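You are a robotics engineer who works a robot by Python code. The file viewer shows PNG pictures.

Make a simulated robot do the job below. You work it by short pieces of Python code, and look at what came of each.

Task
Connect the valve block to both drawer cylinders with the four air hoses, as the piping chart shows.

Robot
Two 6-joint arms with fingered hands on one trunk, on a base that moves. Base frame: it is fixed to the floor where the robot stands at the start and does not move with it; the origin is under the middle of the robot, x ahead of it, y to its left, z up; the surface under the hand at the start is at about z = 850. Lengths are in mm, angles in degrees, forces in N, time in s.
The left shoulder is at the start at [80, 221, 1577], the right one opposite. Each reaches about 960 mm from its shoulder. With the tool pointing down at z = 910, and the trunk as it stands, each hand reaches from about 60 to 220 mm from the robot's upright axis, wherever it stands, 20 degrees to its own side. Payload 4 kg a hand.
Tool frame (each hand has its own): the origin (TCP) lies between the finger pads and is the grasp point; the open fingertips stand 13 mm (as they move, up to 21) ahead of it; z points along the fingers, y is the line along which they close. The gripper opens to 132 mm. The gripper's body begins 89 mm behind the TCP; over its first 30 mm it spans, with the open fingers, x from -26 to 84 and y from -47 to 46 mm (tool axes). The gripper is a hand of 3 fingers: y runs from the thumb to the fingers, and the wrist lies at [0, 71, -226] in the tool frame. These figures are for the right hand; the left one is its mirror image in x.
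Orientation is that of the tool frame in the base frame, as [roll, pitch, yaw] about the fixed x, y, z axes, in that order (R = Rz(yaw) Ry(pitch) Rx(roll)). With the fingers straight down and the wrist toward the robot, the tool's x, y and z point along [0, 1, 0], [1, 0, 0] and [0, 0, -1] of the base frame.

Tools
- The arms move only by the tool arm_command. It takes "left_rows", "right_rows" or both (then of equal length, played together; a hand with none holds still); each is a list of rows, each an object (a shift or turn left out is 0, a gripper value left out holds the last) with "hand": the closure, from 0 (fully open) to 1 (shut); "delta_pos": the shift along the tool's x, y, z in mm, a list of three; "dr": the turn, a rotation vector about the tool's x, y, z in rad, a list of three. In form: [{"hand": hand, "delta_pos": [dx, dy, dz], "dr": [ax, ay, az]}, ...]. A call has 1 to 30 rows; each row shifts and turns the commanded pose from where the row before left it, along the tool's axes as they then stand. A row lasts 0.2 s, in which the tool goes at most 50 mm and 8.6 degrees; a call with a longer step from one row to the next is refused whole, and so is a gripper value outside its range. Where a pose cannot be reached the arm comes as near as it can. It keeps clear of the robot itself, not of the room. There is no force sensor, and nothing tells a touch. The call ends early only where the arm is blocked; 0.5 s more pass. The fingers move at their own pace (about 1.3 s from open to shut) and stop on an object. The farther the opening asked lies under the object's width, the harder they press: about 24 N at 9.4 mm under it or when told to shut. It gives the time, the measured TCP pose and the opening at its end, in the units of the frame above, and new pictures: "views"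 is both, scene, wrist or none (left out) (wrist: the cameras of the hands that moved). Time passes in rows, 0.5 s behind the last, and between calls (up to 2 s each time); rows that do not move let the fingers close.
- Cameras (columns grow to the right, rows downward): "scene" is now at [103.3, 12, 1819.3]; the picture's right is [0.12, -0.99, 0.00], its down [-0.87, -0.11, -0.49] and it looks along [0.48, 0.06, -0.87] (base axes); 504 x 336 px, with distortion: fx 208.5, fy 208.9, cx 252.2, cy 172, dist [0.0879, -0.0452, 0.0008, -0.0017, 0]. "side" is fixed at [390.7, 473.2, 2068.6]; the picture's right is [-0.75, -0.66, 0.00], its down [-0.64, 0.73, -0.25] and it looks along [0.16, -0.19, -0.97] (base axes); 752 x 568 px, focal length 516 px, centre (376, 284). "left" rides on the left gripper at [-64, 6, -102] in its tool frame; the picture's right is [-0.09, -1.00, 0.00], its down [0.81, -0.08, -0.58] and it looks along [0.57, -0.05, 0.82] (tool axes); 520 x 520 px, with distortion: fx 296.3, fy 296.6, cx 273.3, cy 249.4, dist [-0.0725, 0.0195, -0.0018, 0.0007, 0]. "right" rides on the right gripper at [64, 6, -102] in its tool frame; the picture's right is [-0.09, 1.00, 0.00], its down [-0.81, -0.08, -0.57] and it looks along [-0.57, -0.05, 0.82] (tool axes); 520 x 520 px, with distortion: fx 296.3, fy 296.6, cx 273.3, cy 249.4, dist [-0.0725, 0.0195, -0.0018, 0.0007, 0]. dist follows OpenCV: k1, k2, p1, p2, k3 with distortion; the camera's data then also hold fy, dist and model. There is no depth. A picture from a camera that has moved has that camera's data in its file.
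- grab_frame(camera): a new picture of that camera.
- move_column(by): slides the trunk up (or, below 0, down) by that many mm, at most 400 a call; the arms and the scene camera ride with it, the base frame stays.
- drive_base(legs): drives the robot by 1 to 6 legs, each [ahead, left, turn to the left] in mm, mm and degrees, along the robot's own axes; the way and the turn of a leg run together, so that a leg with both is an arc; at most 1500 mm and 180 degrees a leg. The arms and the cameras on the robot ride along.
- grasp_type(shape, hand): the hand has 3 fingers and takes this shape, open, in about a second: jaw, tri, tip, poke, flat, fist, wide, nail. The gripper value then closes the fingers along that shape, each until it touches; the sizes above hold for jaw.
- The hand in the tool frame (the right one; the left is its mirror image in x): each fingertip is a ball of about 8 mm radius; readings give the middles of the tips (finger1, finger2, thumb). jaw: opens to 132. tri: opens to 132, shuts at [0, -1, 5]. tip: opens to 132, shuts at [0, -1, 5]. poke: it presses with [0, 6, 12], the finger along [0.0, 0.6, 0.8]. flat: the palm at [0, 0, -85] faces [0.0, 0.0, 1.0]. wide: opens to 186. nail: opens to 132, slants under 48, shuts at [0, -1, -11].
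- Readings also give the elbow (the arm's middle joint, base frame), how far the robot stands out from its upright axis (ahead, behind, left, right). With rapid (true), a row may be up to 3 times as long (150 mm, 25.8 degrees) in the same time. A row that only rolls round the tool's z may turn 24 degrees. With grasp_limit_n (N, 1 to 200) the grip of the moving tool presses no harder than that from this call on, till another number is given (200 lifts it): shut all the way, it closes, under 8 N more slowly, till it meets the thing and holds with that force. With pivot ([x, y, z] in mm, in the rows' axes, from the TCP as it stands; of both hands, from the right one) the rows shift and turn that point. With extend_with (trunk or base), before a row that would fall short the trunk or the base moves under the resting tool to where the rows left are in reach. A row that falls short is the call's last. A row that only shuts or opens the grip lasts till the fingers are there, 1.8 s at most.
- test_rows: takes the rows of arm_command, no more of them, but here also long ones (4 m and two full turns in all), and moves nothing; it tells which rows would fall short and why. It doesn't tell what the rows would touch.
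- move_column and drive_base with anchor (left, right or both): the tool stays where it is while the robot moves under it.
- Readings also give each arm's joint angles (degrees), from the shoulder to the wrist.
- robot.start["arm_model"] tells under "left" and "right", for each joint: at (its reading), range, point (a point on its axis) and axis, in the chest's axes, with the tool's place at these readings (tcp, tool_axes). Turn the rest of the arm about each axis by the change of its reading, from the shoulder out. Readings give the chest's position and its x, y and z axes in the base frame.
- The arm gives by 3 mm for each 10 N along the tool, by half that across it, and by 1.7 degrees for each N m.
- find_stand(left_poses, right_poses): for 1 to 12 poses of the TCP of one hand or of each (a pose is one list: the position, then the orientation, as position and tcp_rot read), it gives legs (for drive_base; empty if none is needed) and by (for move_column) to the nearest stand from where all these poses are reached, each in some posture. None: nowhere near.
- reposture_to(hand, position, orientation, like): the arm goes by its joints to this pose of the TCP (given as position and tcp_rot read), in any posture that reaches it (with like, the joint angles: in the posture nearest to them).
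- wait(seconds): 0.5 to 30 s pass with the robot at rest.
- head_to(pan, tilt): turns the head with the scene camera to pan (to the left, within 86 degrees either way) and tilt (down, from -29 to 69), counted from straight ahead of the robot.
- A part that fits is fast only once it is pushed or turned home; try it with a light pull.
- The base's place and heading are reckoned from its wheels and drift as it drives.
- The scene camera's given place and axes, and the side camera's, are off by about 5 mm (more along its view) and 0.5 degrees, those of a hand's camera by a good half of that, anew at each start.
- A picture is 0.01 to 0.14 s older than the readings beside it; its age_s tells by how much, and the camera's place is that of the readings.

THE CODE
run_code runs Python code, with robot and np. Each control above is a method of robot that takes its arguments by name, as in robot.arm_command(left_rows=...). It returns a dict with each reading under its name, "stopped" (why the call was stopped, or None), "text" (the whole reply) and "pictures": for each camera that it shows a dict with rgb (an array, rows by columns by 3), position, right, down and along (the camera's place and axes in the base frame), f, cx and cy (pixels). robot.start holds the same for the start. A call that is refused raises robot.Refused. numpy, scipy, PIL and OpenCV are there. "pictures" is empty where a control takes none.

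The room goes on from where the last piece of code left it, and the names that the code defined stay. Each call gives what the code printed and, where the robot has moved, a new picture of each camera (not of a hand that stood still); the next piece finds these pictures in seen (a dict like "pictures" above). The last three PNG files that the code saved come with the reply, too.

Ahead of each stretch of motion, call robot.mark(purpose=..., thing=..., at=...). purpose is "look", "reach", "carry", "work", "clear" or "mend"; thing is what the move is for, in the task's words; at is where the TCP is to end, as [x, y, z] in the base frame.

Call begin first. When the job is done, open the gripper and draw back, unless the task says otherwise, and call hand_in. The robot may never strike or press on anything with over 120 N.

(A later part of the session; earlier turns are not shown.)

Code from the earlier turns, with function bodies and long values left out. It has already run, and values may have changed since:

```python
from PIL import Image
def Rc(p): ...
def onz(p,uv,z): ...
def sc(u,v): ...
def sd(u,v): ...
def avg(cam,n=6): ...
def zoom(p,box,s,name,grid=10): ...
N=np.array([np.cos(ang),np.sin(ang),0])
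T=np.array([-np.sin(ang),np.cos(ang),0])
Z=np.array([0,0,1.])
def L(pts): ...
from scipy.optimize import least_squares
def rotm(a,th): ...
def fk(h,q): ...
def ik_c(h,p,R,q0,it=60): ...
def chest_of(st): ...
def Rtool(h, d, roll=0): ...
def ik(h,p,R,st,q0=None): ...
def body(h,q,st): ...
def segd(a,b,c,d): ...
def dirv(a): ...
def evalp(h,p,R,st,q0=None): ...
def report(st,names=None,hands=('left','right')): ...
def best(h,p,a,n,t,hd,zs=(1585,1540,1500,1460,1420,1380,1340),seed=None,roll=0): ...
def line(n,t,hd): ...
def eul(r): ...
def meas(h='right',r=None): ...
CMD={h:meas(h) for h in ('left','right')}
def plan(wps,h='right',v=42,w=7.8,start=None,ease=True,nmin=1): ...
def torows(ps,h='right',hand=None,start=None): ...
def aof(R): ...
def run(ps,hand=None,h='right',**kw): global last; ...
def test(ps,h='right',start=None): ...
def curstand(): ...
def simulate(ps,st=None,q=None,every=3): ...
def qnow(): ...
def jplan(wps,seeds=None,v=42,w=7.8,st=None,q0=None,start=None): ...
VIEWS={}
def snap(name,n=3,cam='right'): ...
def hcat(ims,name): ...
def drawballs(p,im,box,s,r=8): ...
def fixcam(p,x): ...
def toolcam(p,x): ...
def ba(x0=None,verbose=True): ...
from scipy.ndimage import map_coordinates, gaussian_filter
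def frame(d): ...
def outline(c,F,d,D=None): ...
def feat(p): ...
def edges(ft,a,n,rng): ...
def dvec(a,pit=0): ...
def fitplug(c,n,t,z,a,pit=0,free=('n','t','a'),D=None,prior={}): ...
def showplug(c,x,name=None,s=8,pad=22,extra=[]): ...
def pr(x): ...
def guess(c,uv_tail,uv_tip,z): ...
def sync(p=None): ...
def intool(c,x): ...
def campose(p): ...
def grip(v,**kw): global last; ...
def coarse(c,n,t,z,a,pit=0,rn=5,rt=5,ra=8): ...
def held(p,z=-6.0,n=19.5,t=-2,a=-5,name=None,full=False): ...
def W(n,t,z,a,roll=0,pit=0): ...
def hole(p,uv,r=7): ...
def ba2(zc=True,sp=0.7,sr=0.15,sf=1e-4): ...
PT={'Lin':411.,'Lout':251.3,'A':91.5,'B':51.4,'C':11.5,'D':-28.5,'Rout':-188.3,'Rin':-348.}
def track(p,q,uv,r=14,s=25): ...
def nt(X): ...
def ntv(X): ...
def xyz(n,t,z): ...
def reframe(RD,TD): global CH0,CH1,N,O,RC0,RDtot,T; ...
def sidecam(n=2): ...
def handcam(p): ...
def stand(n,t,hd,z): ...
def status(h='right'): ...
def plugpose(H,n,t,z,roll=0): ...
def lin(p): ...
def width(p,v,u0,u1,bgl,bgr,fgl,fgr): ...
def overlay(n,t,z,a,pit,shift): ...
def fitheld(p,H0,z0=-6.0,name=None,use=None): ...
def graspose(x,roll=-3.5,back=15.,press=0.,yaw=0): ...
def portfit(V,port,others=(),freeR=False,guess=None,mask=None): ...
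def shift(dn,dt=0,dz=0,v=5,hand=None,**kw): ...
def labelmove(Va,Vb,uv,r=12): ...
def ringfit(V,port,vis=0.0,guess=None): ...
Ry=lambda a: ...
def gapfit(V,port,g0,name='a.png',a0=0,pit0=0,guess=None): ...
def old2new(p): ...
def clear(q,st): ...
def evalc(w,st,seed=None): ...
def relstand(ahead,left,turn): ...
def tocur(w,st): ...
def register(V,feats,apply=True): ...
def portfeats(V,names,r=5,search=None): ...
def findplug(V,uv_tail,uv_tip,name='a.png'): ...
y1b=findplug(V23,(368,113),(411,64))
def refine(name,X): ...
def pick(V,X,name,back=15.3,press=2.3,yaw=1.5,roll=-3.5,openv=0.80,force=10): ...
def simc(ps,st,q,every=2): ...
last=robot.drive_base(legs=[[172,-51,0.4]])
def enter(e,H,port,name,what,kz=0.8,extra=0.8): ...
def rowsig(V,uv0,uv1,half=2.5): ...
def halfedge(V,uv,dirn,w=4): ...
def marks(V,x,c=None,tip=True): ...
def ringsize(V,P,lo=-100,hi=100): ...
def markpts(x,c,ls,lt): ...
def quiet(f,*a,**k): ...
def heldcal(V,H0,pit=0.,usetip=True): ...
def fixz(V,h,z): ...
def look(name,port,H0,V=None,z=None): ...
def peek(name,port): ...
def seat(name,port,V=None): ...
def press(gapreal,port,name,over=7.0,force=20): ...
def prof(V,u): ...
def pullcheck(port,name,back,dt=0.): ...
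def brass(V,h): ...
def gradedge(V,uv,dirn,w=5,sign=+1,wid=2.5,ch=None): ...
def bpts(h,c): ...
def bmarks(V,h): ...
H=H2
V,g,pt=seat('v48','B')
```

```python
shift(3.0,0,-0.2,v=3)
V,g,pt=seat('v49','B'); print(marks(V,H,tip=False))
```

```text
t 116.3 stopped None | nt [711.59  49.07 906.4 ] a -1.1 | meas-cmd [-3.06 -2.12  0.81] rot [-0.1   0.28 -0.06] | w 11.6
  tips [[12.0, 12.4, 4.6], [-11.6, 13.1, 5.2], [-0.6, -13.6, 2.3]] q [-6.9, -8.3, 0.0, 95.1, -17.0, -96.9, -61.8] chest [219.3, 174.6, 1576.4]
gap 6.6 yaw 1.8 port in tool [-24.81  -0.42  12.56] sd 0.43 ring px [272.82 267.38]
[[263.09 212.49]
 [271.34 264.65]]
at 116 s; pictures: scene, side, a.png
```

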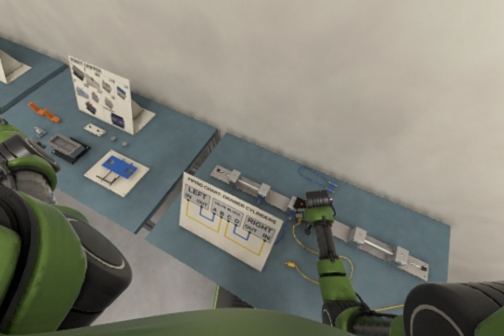

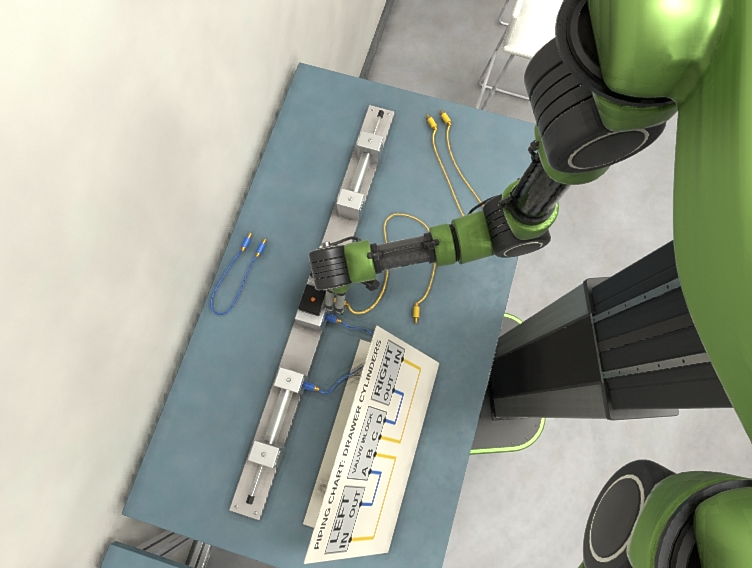

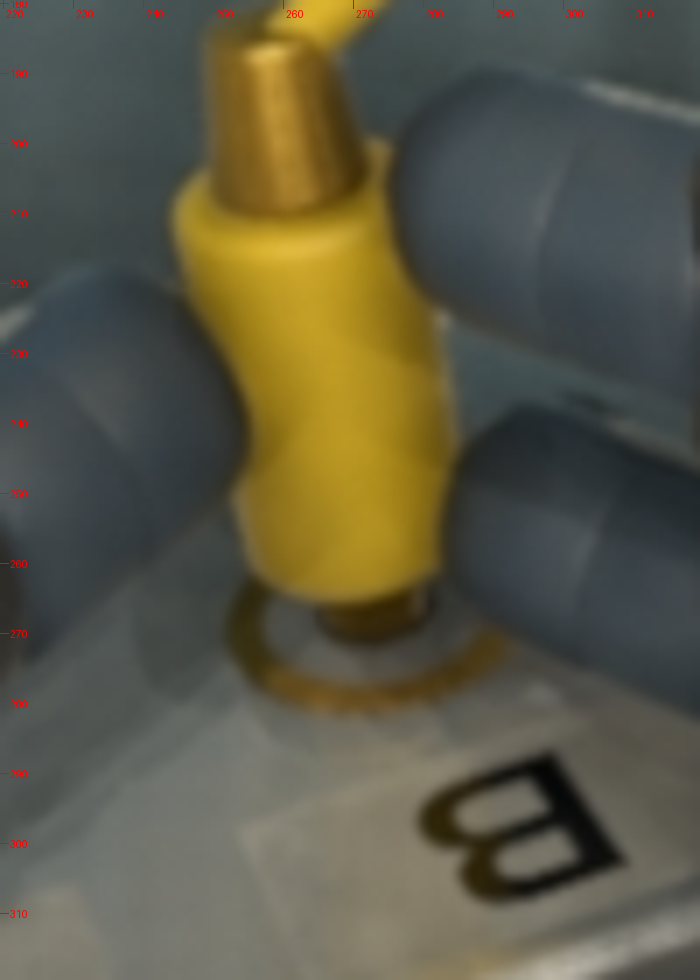

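```python
def regrip(ptool,gap,lag,roll,name,port,yaw=5.,zt=5.7,dT=0.):
    p,R=CMD['right']; pu=p-lag*N; Pc=nt(pu+R@np.array(ptool))
    Hn=dict(n=21.5,t=-0.5-21.5*np.tan(np.radians(yaw)),z=-zt,a=-yaw,pit=0); g=plugpose(Hn,Pc[0]-gap,Pc[1]+dT,Pc[2],roll)
    mv=plan([g],v=5,w=4,start=(pu,R),ease=False)
    run([(pu,R),(pu,R)]+mv,hand=[last_hand[0],0.84]+[0.84]*len(mv)) if False else None
    rows=torows([(pu,R),(pu,R)]+mv,'right',None)
    for r in rows[1:]: r['hand']=0.84
    global last
    last=robot.arm_command(right_rows=rows); CMD['right']=mv[-1]; status()
    return seat(name,port)
V,g,pt=regrip((-22.2,-0.5,9.6),6.6,3.0,-20,'v50','B')
```

```text
t 118.3 stopped None | nt [705.44  50.11 904.1 ] a 4.7 | meas-cmd [-0.16 -1.92  2.35] rot [-0.27  0.19  0.08] | w 21.2
  tips [[12.0, 18.4, 5.3], [-11.9, 18.3, 4.7], [-0.1, -19.1, 4.5]] q [-8.1, -10.2, 0.0, 96.3, -18.5, -93.0, -65.2] chest [220.6, 174.1, 1577.1]
gap 6.9 yaw 2.4 port in tool [-27.79  -1.88   6.18] sd 0.03 ring px [270.44 280.49]
at 118 s; pictures: scene, right, side, a.png
```

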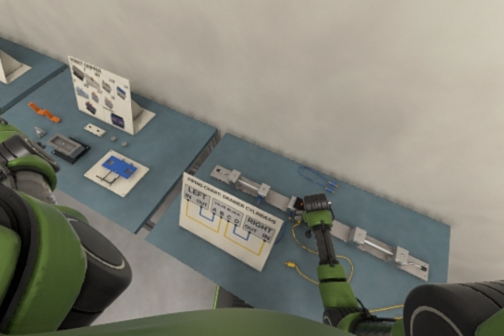

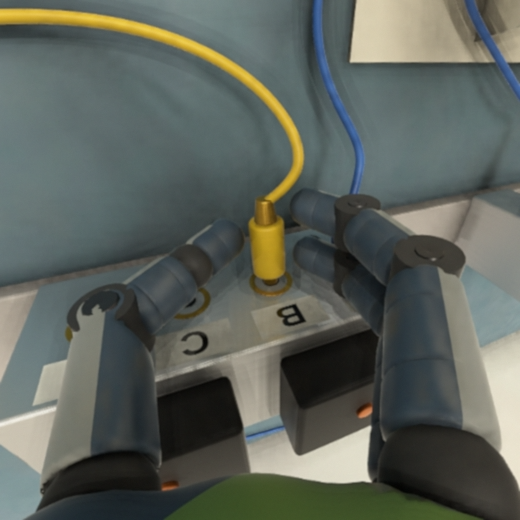

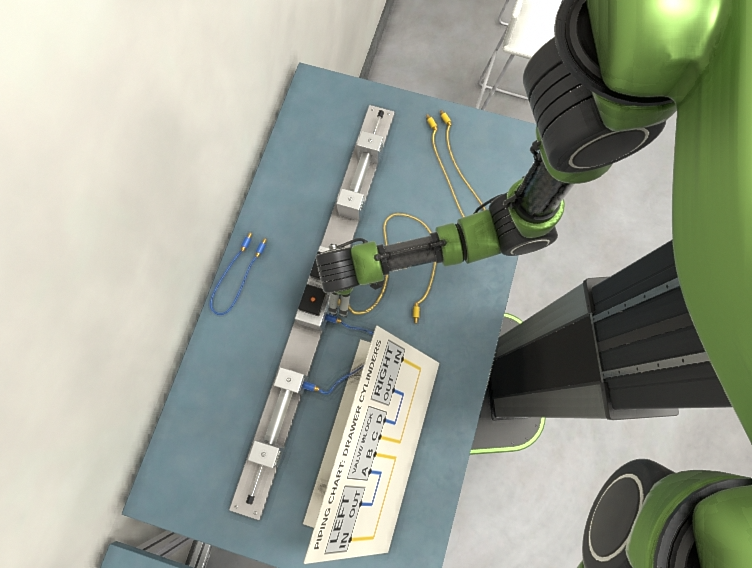

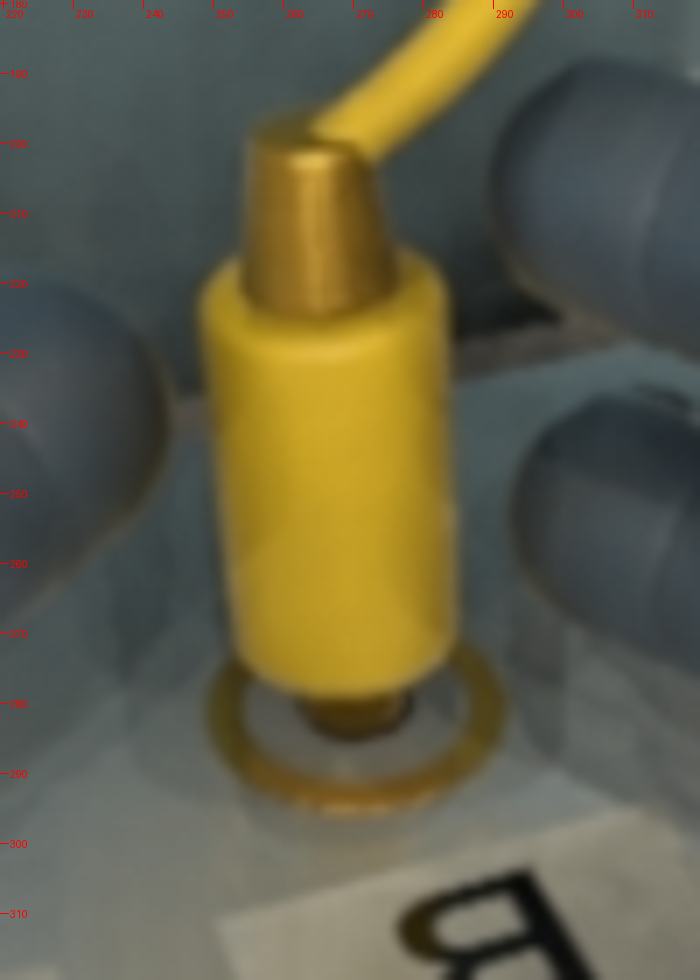

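```python
def press2(gapreal,port,name,over=10.5,force=22,dn0=0.,dt=0.,dt0=0.,dz0=0.):
    p,R=CMD['right']; p=p+dn0*N+dt0*T+dz0*Z; tot=gapreal+over; n=int(np.ceil(tot/3.0))
    run([(p,R),(p,R)]+[(p+(tot*N+dt*T)*(i+1)/n,R) for i in range(n)],hand=1.0,grasp_limit_n=force)
    return seat(name,port)
V,g,pt=press2(7.0,'B','v51',over=10.5,dn0=-0.8,dt=1.5)
```

```text
t 120.6 stopped None | nt [712.54  50.39 902.3 ] a 4.9 | meas-cmd [-9.76 -3.15  0.55] rot [-0.17  1.01  0.17] | w 7.2
  tips [[11.6, 11.2, 6.2], [-12.4, 12.0, 5.9], [-0.2, -12.8, 4.6]] q [-7.1, -8.3, 0.0, 94.3, -18.4, -93.2, -66.6] chest [217.6, 173.9, 1576.1]
gap 1.4 yaw 2.2 port in tool [-30.57  -1.63  16.45] sd 0.26 ring px [271.6 271.5]
at 121 s; pictures: scene, right, side, a.png
```

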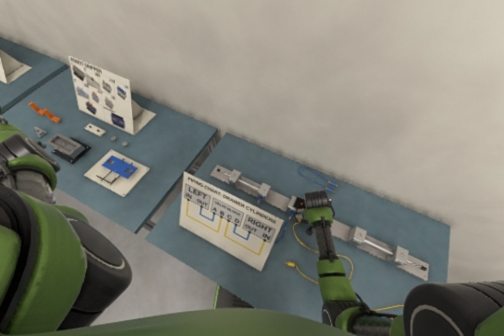

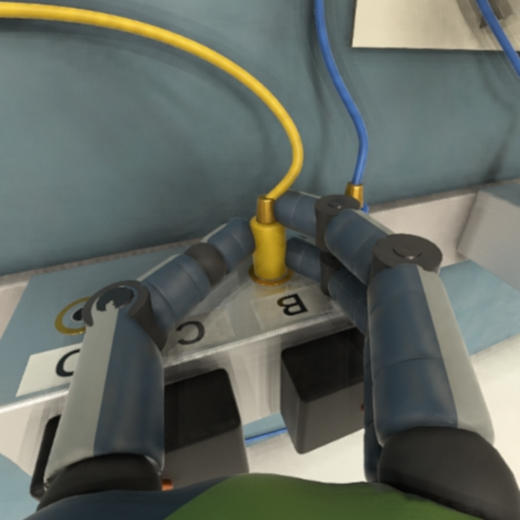

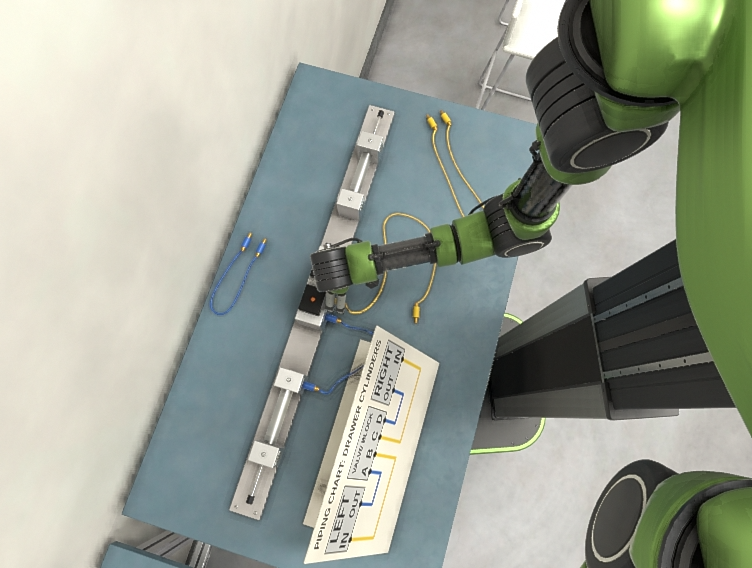

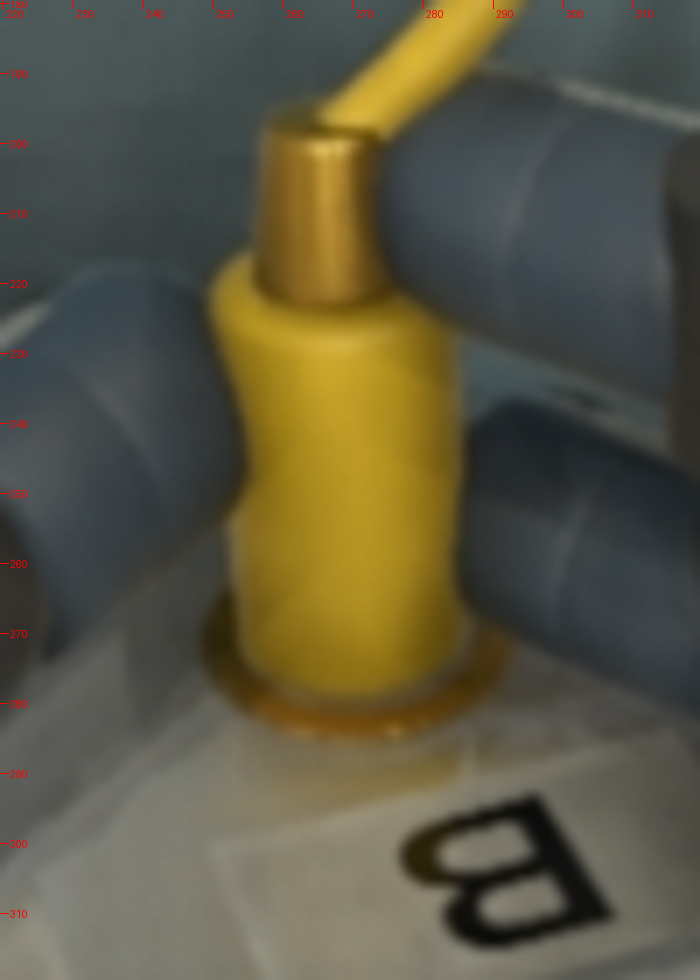

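```python
hcat([zoom(VIEWS[k],(240,240,300,300),7,None) for k in ('v20','v40','v41','v51')],'a.png')
def ringgap(V,u=None):
    """px between the sleeve's front rim and the far (upper) edge of the ring, along the image column through the plug"""
    rgb=V['rgb'].astype(float); s=np.arange(262,296,.25); u=u or 269
    return s,np.stack([map_coordinates(rgb[...,k],[s,np.full_like(s,u)],order=1) for k in range(3)],-1)
for k,u in (('v20',269),('v40',268),('v51',269)):
    s,c=ringgap(VIEWS[k],u); print(k); print(np.c_[s,c][40:104:4].round().astype(int).tolist())
```

```text
v20
[[272, 36, 62, 104], [273, 35, 61, 102], [274, 33, 59, 99], [275, 32, 57, 96], [276, 33, 55, 92], [277, 33, 53, 85], [278, 41, 55, 77], [279, 53, 60, 70], [280, 55, 57, 53], [281, 52, 48, 32], [282, 56, 47, 20], [283, 92, 78, 43], [284, 128, 114, 84], [285, 111, 103, 89], [286, 89, 89, 91], [287, 83, 89, 99]]
v40
[[272, 18, 31, 53], [273, 18, 30, 51], [274, 18, 29, 46], [275, 26, 33, 45], [276, 39, 42, 46], [277, 42, 41, 37], [278, 37, 34, 22], [279, 39, 34, 18], [280, 45, 39, 24], [281, 53, 50, 40], [282, 59, 58, 56], [283, 63, 64, 66], [284, 66, 68, 71], [285, 67, 68, 73], [286, 63, 64, 69], [287, 63, 64, 67]]
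v51
[[272, 150, 120, 23], [273, 147, 117, 22], [274, 144, 115, 21], [275, 142, 113, 20], [276, 141, 112, 22], [277, 138, 110, 25], [278, 128, 102, 30], [279, 112, 89, 32], [280, 100, 78, 32], [281, 100, 73, 26], [282, 106, 72, 17], [283, 113, 75, 14], [284, 118, 82, 24], [285, 124, 95, 47], [286, 124, 104, 65], [287, 123, 108, 74]]
at 121 s; pictures: a.png
```

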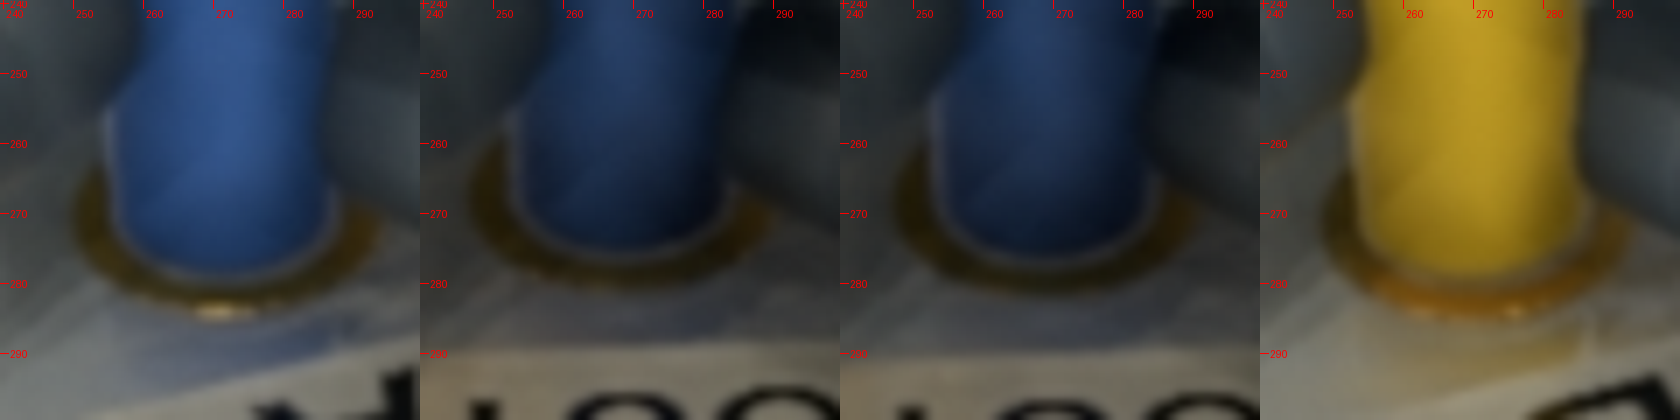

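```python
V,g,pt=pullcheck('B','v52',11.8,1.5)
hcat([zoom(VIEWS[k],(240,240,300,300),7,None) for k in ('v51','v52')],'a.png')
Image.fromarray(avg('side',2)['rgb']).crop((230,150,520,520)).resize((1160,1480),Image.LANCZOS).save('s.png')
```

```text
t 121.7 stopped None | nt [711.7   50.24 902.5 ] a 4.6 | meas-cmd [ 1.2  -1.8   0.75] rot [-0.27  0.16  0.18] | w 6.8
  tips [[11.6, 11.2, 6.2], [-12.3, 13.2, 6.3], [-0.2, -12.8, 4.6]] q [-7.7, -9.5, 0.0, 95.7, -18.6, -93.0, -65.6] chest [221.5, 176.7, 1576.2]
gap 1.3 yaw 1.8 port in tool [-32.26  -2.31  18.78] sd 0.15 ring px [270.69 271.26]
at 122 s; pictures: scene, side, a.png, s.png
```

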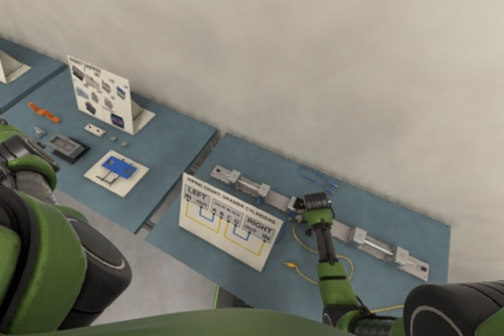

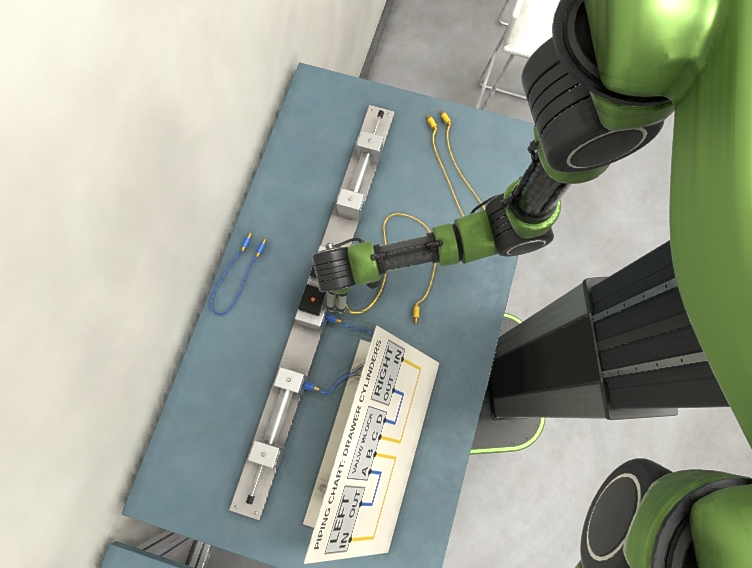

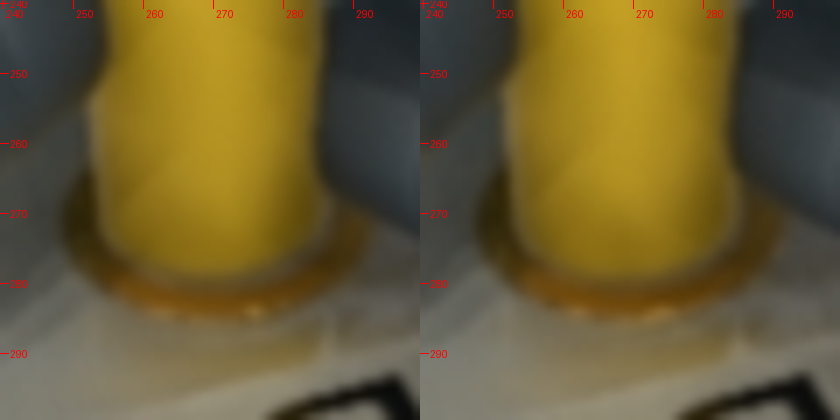

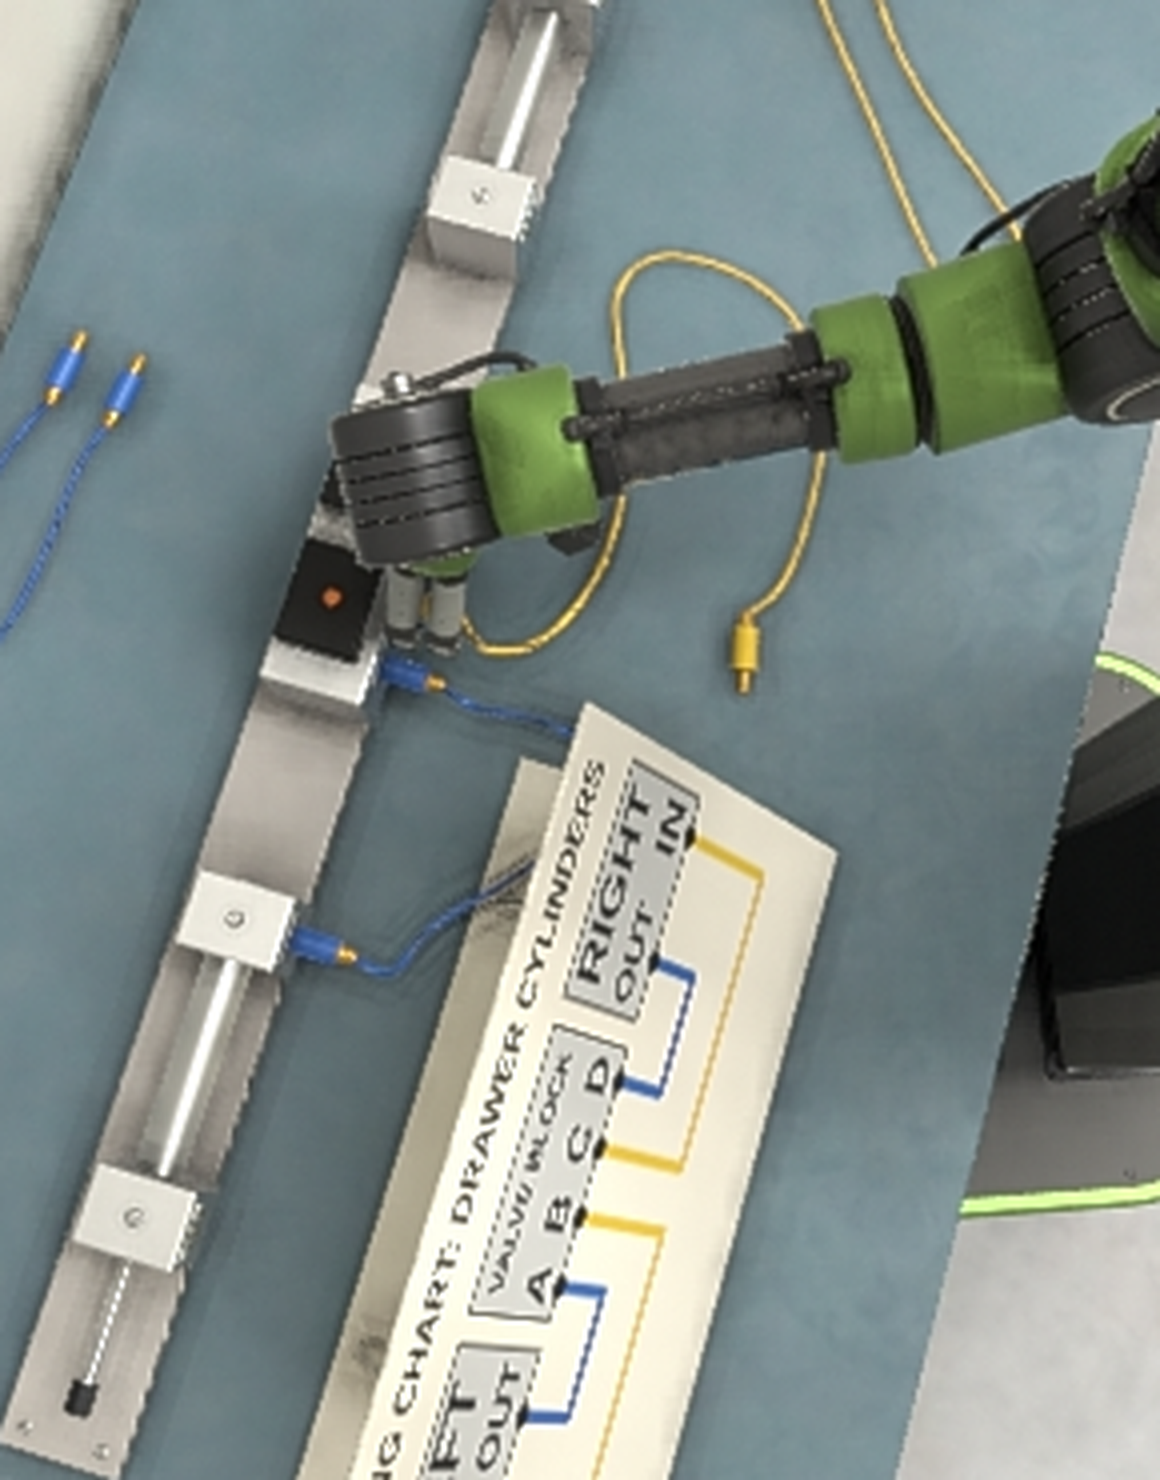

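```python
S=sidecam(3)
for uv in ((230+745/4,150+615/4),(230+743/4,150+692/4)): print(nt(onz(S,uv,857.5)))
print(nt(xyz(0,0,0)+0), 'y1b',y1b)
st0=curstand(); print(st0, nt(np.r_[st0[:2],0]))
Hn=dict(n=15.8,t=-0.8,z=-9,a=0,pit=0); Hp=dict(n=21.5,t=-2.4,z=-5.7,a=-5,pit=0)
for (n,t,hd) in ((275,64,20.8),(275,110,21),(285,140,21),(275,180,21),(290,200,10),(275,110,30)):
  for z in (1577,1540,1510):
    st=stand(n,t,hd,z); out=[]
    for roll in (0,-8,-16,-24):
        r=[evalc(plugpose(h,nn,411,900,roll),st) for h,nn in ((Hn,708),(Hp,738))]
        out.append(None if any(x[0] is None for x in r) else (int(min(x[0] for x in r)),int(r[1][1][2]),int(r[0][1][4])))
    print((n,t,hd,z),out)
```

```text
[535.07  -9.47 857.5 ]
[523.55  35.92 857.5 ]
[0. 0. 0.] y1b {'n': np.float64(534.6893390066695), 't': np.float64(23.85595778614617), 'z': 857.5, 'a': np.float64(105.38834026234606), 'pit': 0, 'rs': 7.55, 'ls': 26.85, 'rt': 3.2, 'lt': 13.55, 'ra': 5.0, 'rb': 3.7, 'la': 10.0, 'rms': 0.3859428329511043}
(219.5, 172.5, 46.2, 1576.2) [274.98  64.1    0.  ]
(275, 64, 20.8, 1577) [None, None, None, (37, 23, -84)]
(275, 64, 20.8, 1540) [None, None, (37, 19, -94), (23, 42, -94)]
(275, 64, 20.8, 1510) [None, None, (20, 37, -102), (1, 51, -100)]
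(275, 110, 21, 1577) [None, None, (34, 34, -95), (26, 48, -92)]
(275, 110, 21, 1540) [None, (31, 30, -104), (17, 48, -103), (5, 58, -99)]
(275, 110, 21, 1510) [None, (11, 42, -111), (-3, 55, -109), (-13, 64, -104)]
(285, 140, 21, 1577) [None, (34, 34, -101), (28, 49, -99), (19, 58, -95)]
(285, 140, 21, 1540) [(21, 28, -110), (15, 48, -110), (4, 59, -107), (-4, 67, -102)]
(285, 140, 21, 1510) [None, None, (-14, 65, -112), (-23, 73, -107)]
(275, 180, 21, 1577) [(21, 30, -106), (26, 48, -105), (21, 59, -102), (13, 66, -97)]
(275, 180, 21, 1540) [None, (4, 58, -113), (-3, 67, -108), (-9, 74, -103)]
(275, 180, 21, 1510) [None, None, (-21, 73, -113), (-24, 79, -108)]
(290, 200, 10, 1577) [None, (27, 41, -103), (22, 53, -100), (16, 61, -95)]
(290, 200, 10, 1540) [(21, 38, -112), (12, 53, -110), (3, 62, -107), (-3, 69, -102)]
(290, 200, 10, 1510) [None, None, (-15, 69, -112), (-17, 75, -107)]
(275, 110, 30, 1577) [None, (35, 36, -102), (27, 51, -100), (17, 60, -96)]
(275, 110, 30, 1540) [(21, 31, -111), (13, 49, -111), (2, 60, -107), (-6, 68, -102)]
(275, 110, 30, 1510) [None, None, (-16, 67, -113), (-25, 74, -107)]
at 122 s; pictures: none, as the robot has not moved
```

```python
p,R=CMD['right']; p=p+1.5*N
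up=(p-32*R[:,2]-3*N,R)
hov=graspose(y1b,roll=-3.5,back=14.5,press=-18,yaw=0)
ps=plan([up,W(640,28,940,40,-16),W(560,13,912,92,-6),hov],start=(p,R),v=40)
ps=[(p,R),(p,R)]+ps; print(len(ps)); q=simc(ps,curstand(),qnow()); test(ps)
```

```text
17
0 [712.  52. 902.] [ -8.  -9.  95. -19. -94. -66.] err 0.1 clear 72
2 [711.  46. 921.] [ -7. -10.  99. -19. -96. -67.] err 0.0 clear 79
4 [690.  31. 937.] [ -7. -13. 105. -22. -95. -81.] err 0.0 clear 80
6 [654.  29. 940.] [-12. -17. 109. -23. -91. -91.] err 0.0 clear 61
8 [626.  25. 939.] [ -17.  -22.  112.  -25.  -86. -100.] err 0.0 clear 49
10 [603.  21. 934.] [ -22.  -26.  114.  -27.  -78. -107.] err 0.0 clear 50
12 [580.  17. 924.] [ -28.  -31.  115.  -28.  -69. -113.] err 0.0 clear 54
14 [557.  12. 909.] [ -35.  -34.  114.  -31.  -61. -117.] err 0.0 clear 54
16 [538.  10. 881.] [ -41.  -37.  109.  -34.  -51. -117.] err 0.0 clear 57
min clear 48
every row is in reach
right fingertips at the last pose, as now bent (base frame): [[480.0, 218.0, 878.0], [463.0, 235.0, 878.0], [490.0, 243.0, 879.0]]
at 122 s; pictures: scene, side
```

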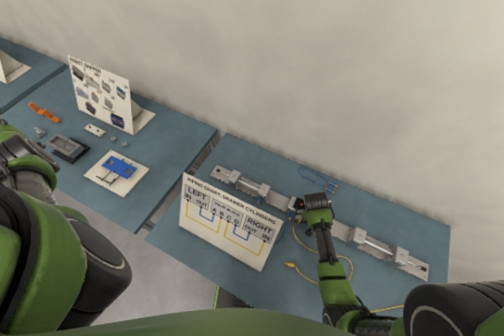

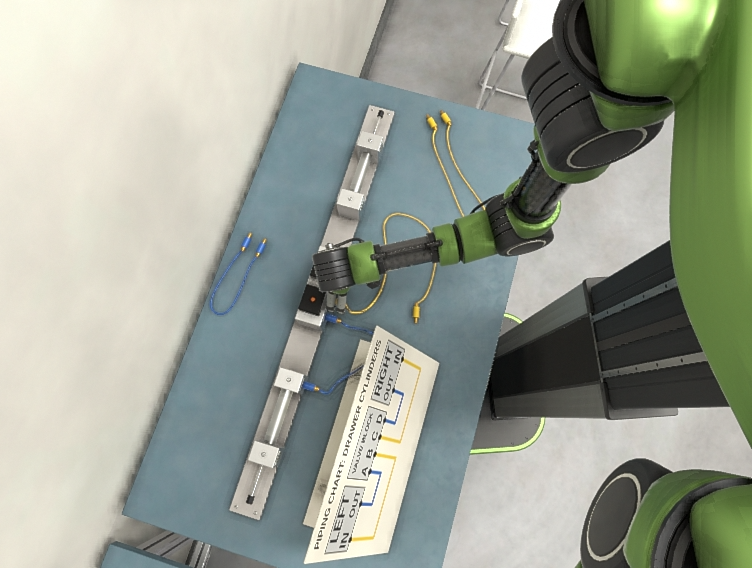

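```python
p,R=CMD['right']; p=p+1.0*N
up=(p-32*R[:,2]-7*N,R)
ps=plan([up,W(640,28,940,40,-16),W(560,13,912,92,-6),hov],start=(p,R),v=40)
robot.mark(purpose='clear',thing='yellow plug in port B',at=[float(v) for v in up[0]])
run([(p,R),(p,R)]+ps[:3],hand=0.825)
robot.mark(purpose='reach',thing='yellow air hose from port B, second plug',at=[float(v) for v in hov[0]])
run(ps[3:],hand=0.81)
V53,XY=refine('v53',y1b)
```

```text
t 123.2 stopped None | nt [684.32  30.36 940.3 ] a 17.5 | meas-cmd [-0.49 -1.33  3.11] rot [-0.32  0.13  0.15] | w 23.6
  tips [[11.8, 20.3, 5.4], [-12.3, 19.4, 6.1], [0.0, -20.9, 4.2]] q [-7.3, -14.4, 0.0, 106.1, -21.1, -94.3, -80.1] chest [220.1, 174.8, 1576.5]
t 126.4 stopped None | nt [536.9    7.41 884.2 ] a 105.5 | meas-cmd [-1.13 -2.33  2.96] rot [-0.2  -0.19 -0.11] | w 25.4
  tips [[11.8, 20.8, 4.8], [-11.9, 21.4, 5.6], [0.6, -22.3, 4.7]] q [-41.7, -37.2, 0.0, 109.2, -34.0, -50.5, -115.6] chest [220.1, 174.4, 1576.5]
{'n': 532.23, 't': 27.27, 'z': 857.5, 'a': 103.19, 'pit': 0.0, 'rs': 7.4, 'ls': 26.2, 'rt': 3.25, 'lt': 13.7, 'ra': 5.0, 'rb': 3.7, 'la': 10.0, 'rms': 0.34}
in tool (array([-19.16,  -3.06,  26.14]), array([-1.  , -0.04,  0.  ])) tcp [536.05   8.27 883.66]
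z by size 856.0
at 126 s; pictures: scene, right, side, a.png
```

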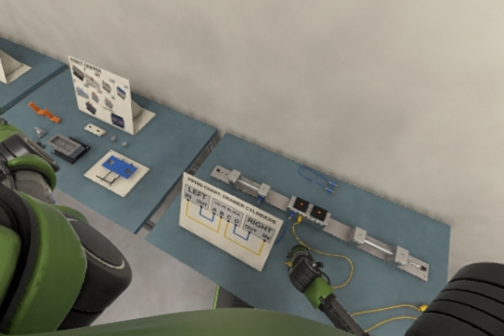

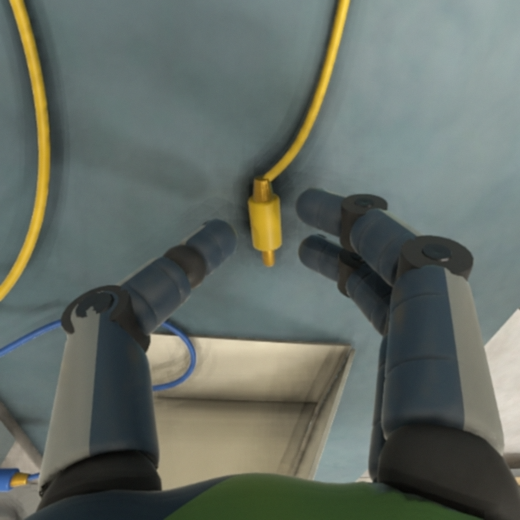

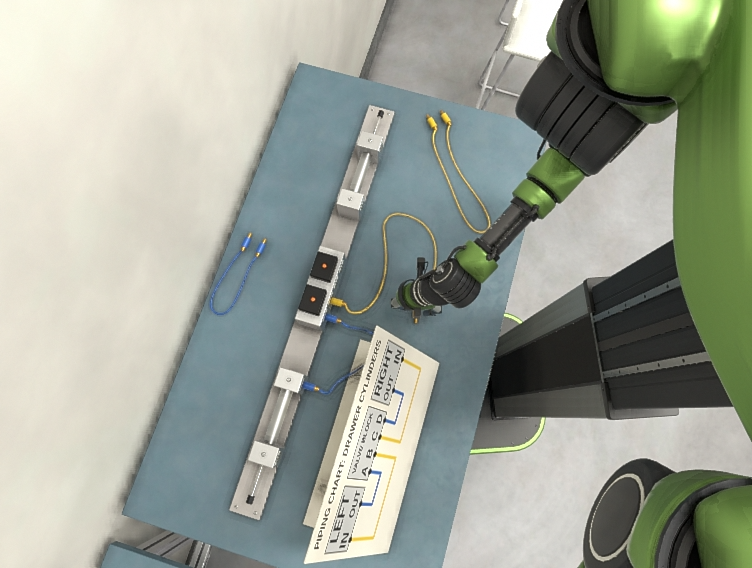

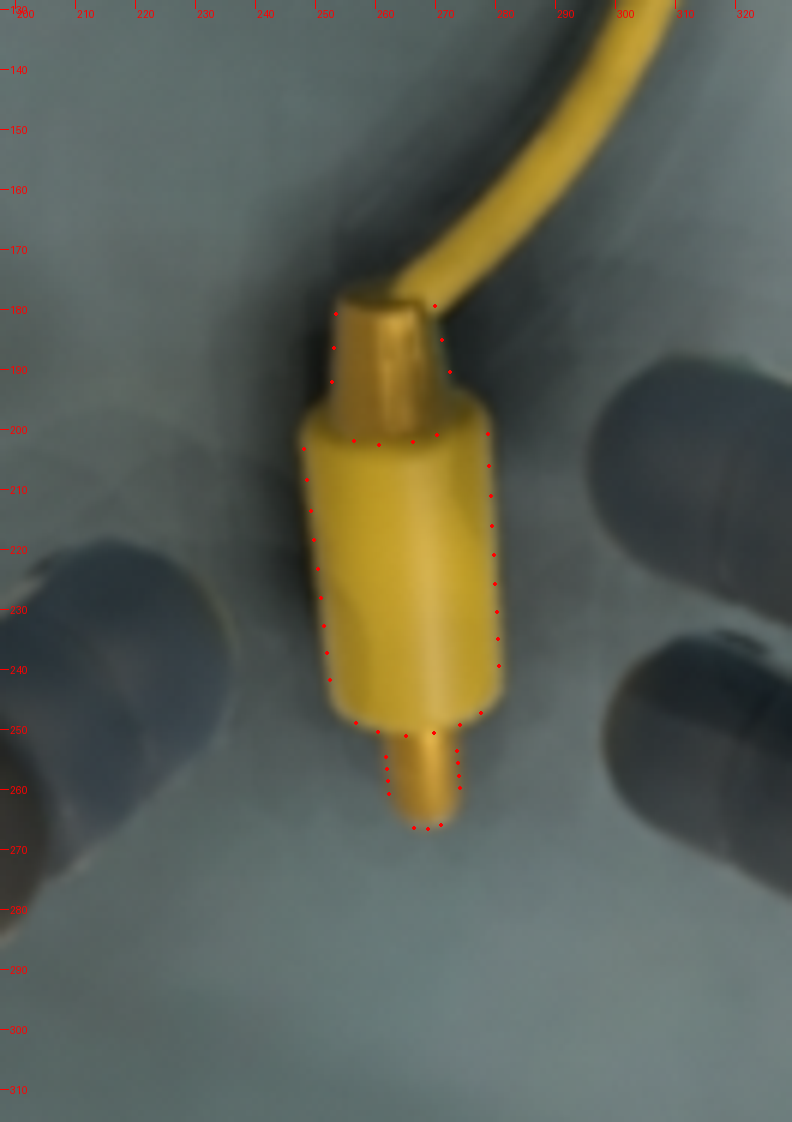

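```python
V,H=pick(V53,XY,'v54',openv=0.81,back=14.0,press=2.8)
def bcal(V,h):
    c=handcam(V); m=bmarks(V,h); s=least_squares(lambda v:bpts(dict(h,n=v[0],z=v[1]),c)[:,1]-m[:,1],[h['n'],h['z']]); print('brass',m.ravel(),'n,z',s.x); return s.x
H['pit']=0; bcal(V,H)
```

```text
t 128.9 stopped None | nt [538.53  15.49 863.7 ] a 104.9 | meas-cmd [3.61 1.98 3.26] rot [ 0.4   0.21 -0.18] | w 12.6
  tips [[12.2, 10.9, 5.2], [-12.4, 8.9, 5.4], [-0.2, -15.7, 3.3]] q [-44.3, -34.9, 0.0, 104.6, -36.9, -50.5, -110.5] chest [220.1, 174.6, 1576.5]
tcp [537.9  15.5 864.5]
{'n': 12.16, 't': -4.59, 'z': -5.67, 'a': -5.44, 'pit': -2.23, 'rms': 0.34} tip [25.79 -5.89 -6.2 ]
brass [258.96 184.71 261.87 281.65] n,z [14.08 -8.19]
at 129 s; pictures: scene, right, side, a.png
```

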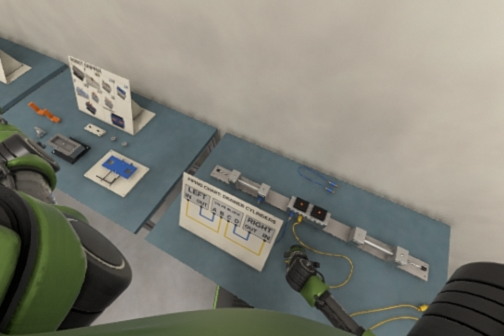

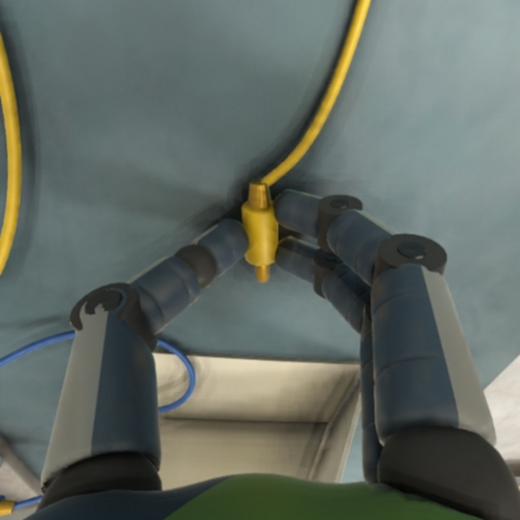

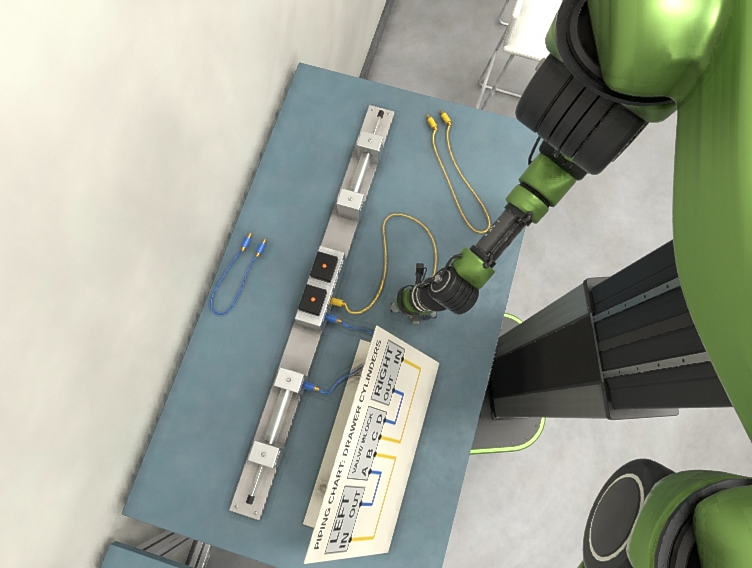

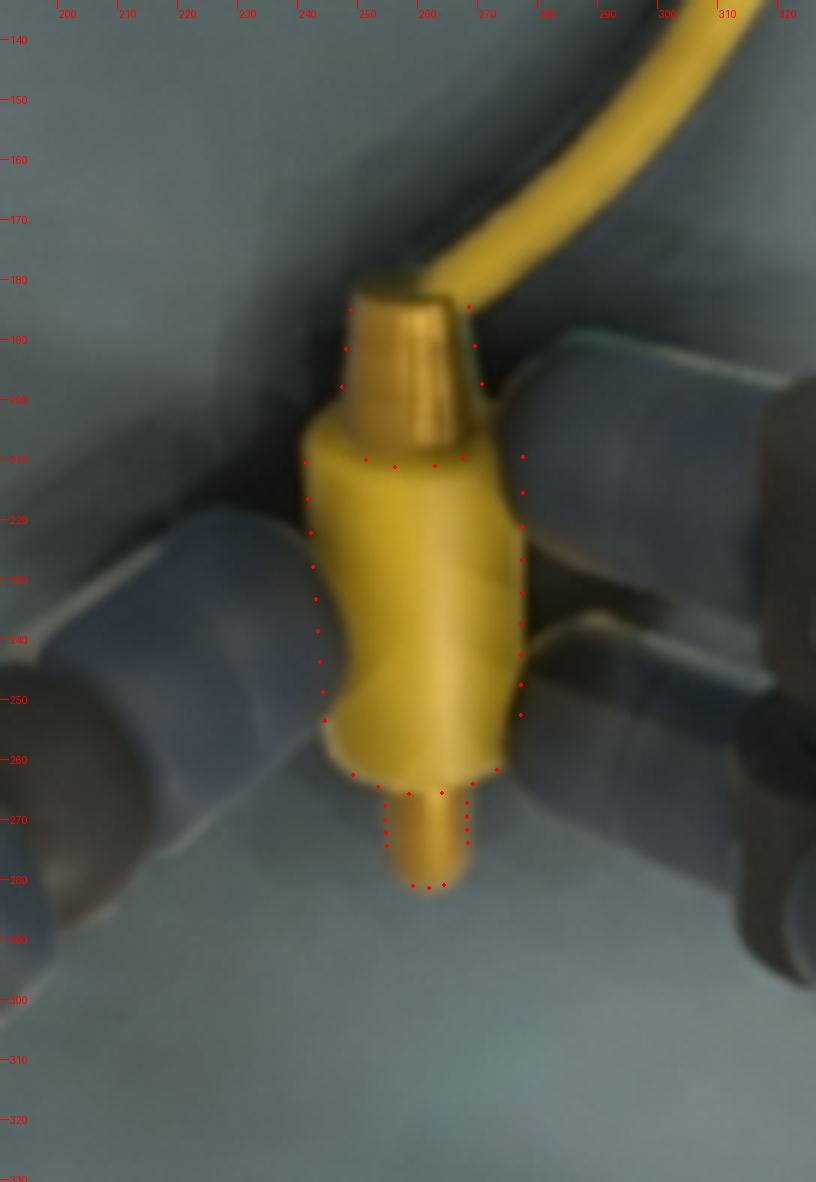

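```python
H=dict(H,n=14.1,z=-8.4,pit=0); hh=quiet(fitheld,V,H,z0=-8.4); H['t'],H['a']=hh['t'],hh['a']; print(H['t'],H['a'])
p0,R0=campose(V); CMD['right']=(p0+[0,0,-3],CMD['right'][1])
for roll in (-24,-27,-30):
    goal=plugpose(H,706,PT['Lin'],900,roll); print(roll,evalc(goal,curstand()),evalc(plugpose(Hp,742,411,900,roll),curstand()))
goal=plugpose(H,706,PT['Lin'],900,-27)
wps=[W(541,15,890,101,-6),W(600,8,935,62,-17),W(680,20,975,14,-24),W(703,90,985,4,-25),W(699,218,968,3,-25),W(695,330,945,5,-27),(goal[0]+8*Z-14*T-3*N,goal[1]),goal]
ps=plan(wps,v=42,w=7.8); print(len(ps)); simc(ps,curstand(),qnow(),every=1); test(ps+[(goal[0]+40*N,goal[1])])
```

```text
-5.008574729425083 -5.020091566289248
-24 (np.float64(33.62581146513212), array([-41.62,  35.94,  34.86, -10.2 , -83.8 , -29.67])) (np.float64(57.4888191888937), array([-38.97,  43.09,  20.62, -11.02, -76.39, -30.76]))
-27 (np.float64(29.083052771177876), array([-41.  ,  32.59,  40.49,  -8.94, -83.27, -30.61])) (np.float64(50.82850895828426), array([-38.33,  37.63,  30.72,  -9.53, -78.2 , -32.35]))
-30 (np.float64(24.959597997287503), array([-40.37,  29.79,  44.84,  -7.64, -82.06, -31.45])) (np.float64(46.36758154067381), array([-37.67,  34.17,  36.54,  -8.07, -77.82, -33.48]))
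23
0 [540.  15. 882.] [ -40.  -35.  109.  -32.  -54. -117.] err 0.0 clear 51
1 [547.  14. 902.] [ -36.  -34.  113.  -28.  -60. -118.] err 0.0 clear 53
2 [557.  13. 912.] [ -30.  -33.  114.  -26.  -64. -118.] err 0.0 clear 58
3 [569.  11. 920.] [ -25.  -31.  115.  -24.  -68. -118.] err 0.0 clear 61
4 [582.   9. 926.] [ -20.  -29.  115.  -23.  -72. -117.] err 0.0 clear 63
5 [595.   8. 932.] [ -16.  -27.  114.  -21.  -77. -115.] err 0.0 clear 64
6 [607.   8. 939.] [ -13.  -25.  114.  -21.  -81. -112.] err 0.0 clear 69
7 [621.   6. 946.] [  -9.  -23.  115.  -20.  -84. -109.] err 0.0 clear 80
8 [636.   4. 953.] [  -6.  -21.  114.  -19.  -87. -105.] err 0.0 clear 92
9 [651.   4. 959.] [  -3.  -20.  114.  -19.  -90. -101.] err 0.0 clear 104
10 [664.   6. 965.] [ -2. -18. 114. -18. -94. -96.] err 0.0 clear 112
11 [675.  13. 971.] [ -1. -16. 113. -17. -97. -89.] err 0.0 clear 118
12 [684.  30. 978.] [  -3.  -14.  113.  -16. -102.  -81.] err 0.0 clear 116
13 [697.  69. 984.] [  -8.  -10.  110.  -15. -106.  -71.] err 0.0 clear 78
14 [706. 110. 984.] [ -13.   -6.  106.  -14. -108.  -63.] err 0.0 clear 47
15 [705. 151. 979.] [ -19.   -2.  101.  -13. -108.  -57.] err 0.0 clear 34
16 [701. 192. 972.] [ -24.    1.   96.  -12. -108.  -51.] err 0.0 clear 33
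17 [699. 233. 965.] [ -28.    6.   90.  -11. -106.  -46.] err 0.0 clear 22
18 [697. 275. 958.] [ -31.   10.   83.  -10. -104.  -43.] err 0.0 clear 31
19 [696. 315. 949.] [ -34.   15.   74.   -9. -100.  -41.] err 0.0 clear 30
20 [692. 355. 936.] [-37.  21.  65.  -8. -95. -37.] err 0.0 clear 33
21 [688. 393. 919.] [-40.  27.  51.  -9. -89. -32.] err 0.1 clear 28
22 [692. 411. 909.] [-41.  33.  41.  -9. -83. -31.] err 0.1 clear 29
min clear 22
every row is in reach
right fingertips at the last pose, as now bent (base frame): [[467.0, 683.0, 907.0], [488.0, 694.0, 907.0], [490.0, 668.0, 897.0]]
at 129 s; pictures: scene, side
```

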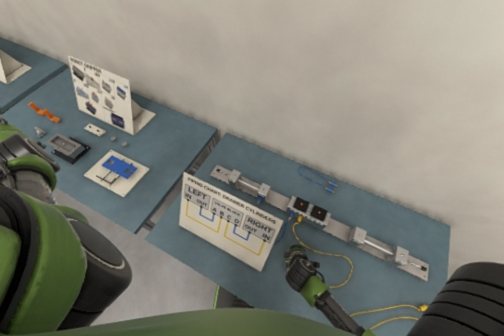

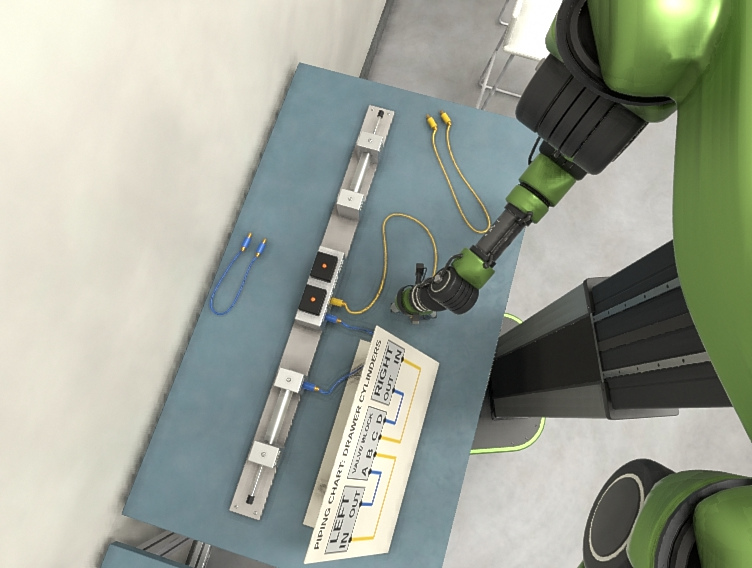

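```python
goal=plugpose(H,706,PT['Lin'],900,-25.5)
wps=[W(541,15,890,101,-6),W(600,8,935,62,-17),W(680,20,975,14,-24),W(706,90,986,4,-25),W(711,218,972,3,-24),W(699,330,950,5,-25),(goal[0]+10*Z-14*T-1*N,goal[1]),goal]
ps=plan(wps,v=40,w=7.8); print(len(ps)); simc(ps,curstand(),qnow(),every=30); test(ps+[(goal[0]+42*N,goal[1])])
robot.mark(purpose='carry',thing='yellow air hose from port B, second plug, to left cylinder port IN',at=[float(v) for v in goal[0]])
run(ps)
V=snap('v55',4); bcal(V,H)
hcat([zoom(V,(220,160,330,320),6,None)],'a.png')
```

```text
24
0 [540.  15. 881.] [ -40.  -35.  109.  -32.  -54. -117.] err 0.0 clear 51
23 [692. 411. 909.] [-41.  34.  38. -10. -84. -30.] err 0.1 clear 31
min clear 31
every row is in reach
right fingertips at the last pose, as now bent (base frame): [[468.0, 684.0, 907.0], [490.0, 695.0, 907.0], [492.0, 669.0, 898.0]]
t 134.4 stopped None | nt [691.33 407.45 907.5 ] a 4.7 | meas-cmd [-0.19 -3.32 -1.7 ] rot [ 0.11  0.03 -0.16] | w 11.4
  tips [[12.2, 10.9, 5.2], [-12.4, 8.9, 5.4], [-0.2, -15.7, 3.3]] q [-41.4, 32.2, 0.0, 40.7, -9.6, -84.2, -30.2] chest [220.4, 176.1, 1576.1]
brass [258.03 183.29 261.89 280.65] n,z [13.5  -8.32]
at 135 s; pictures: scene, right, side, a.png
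```

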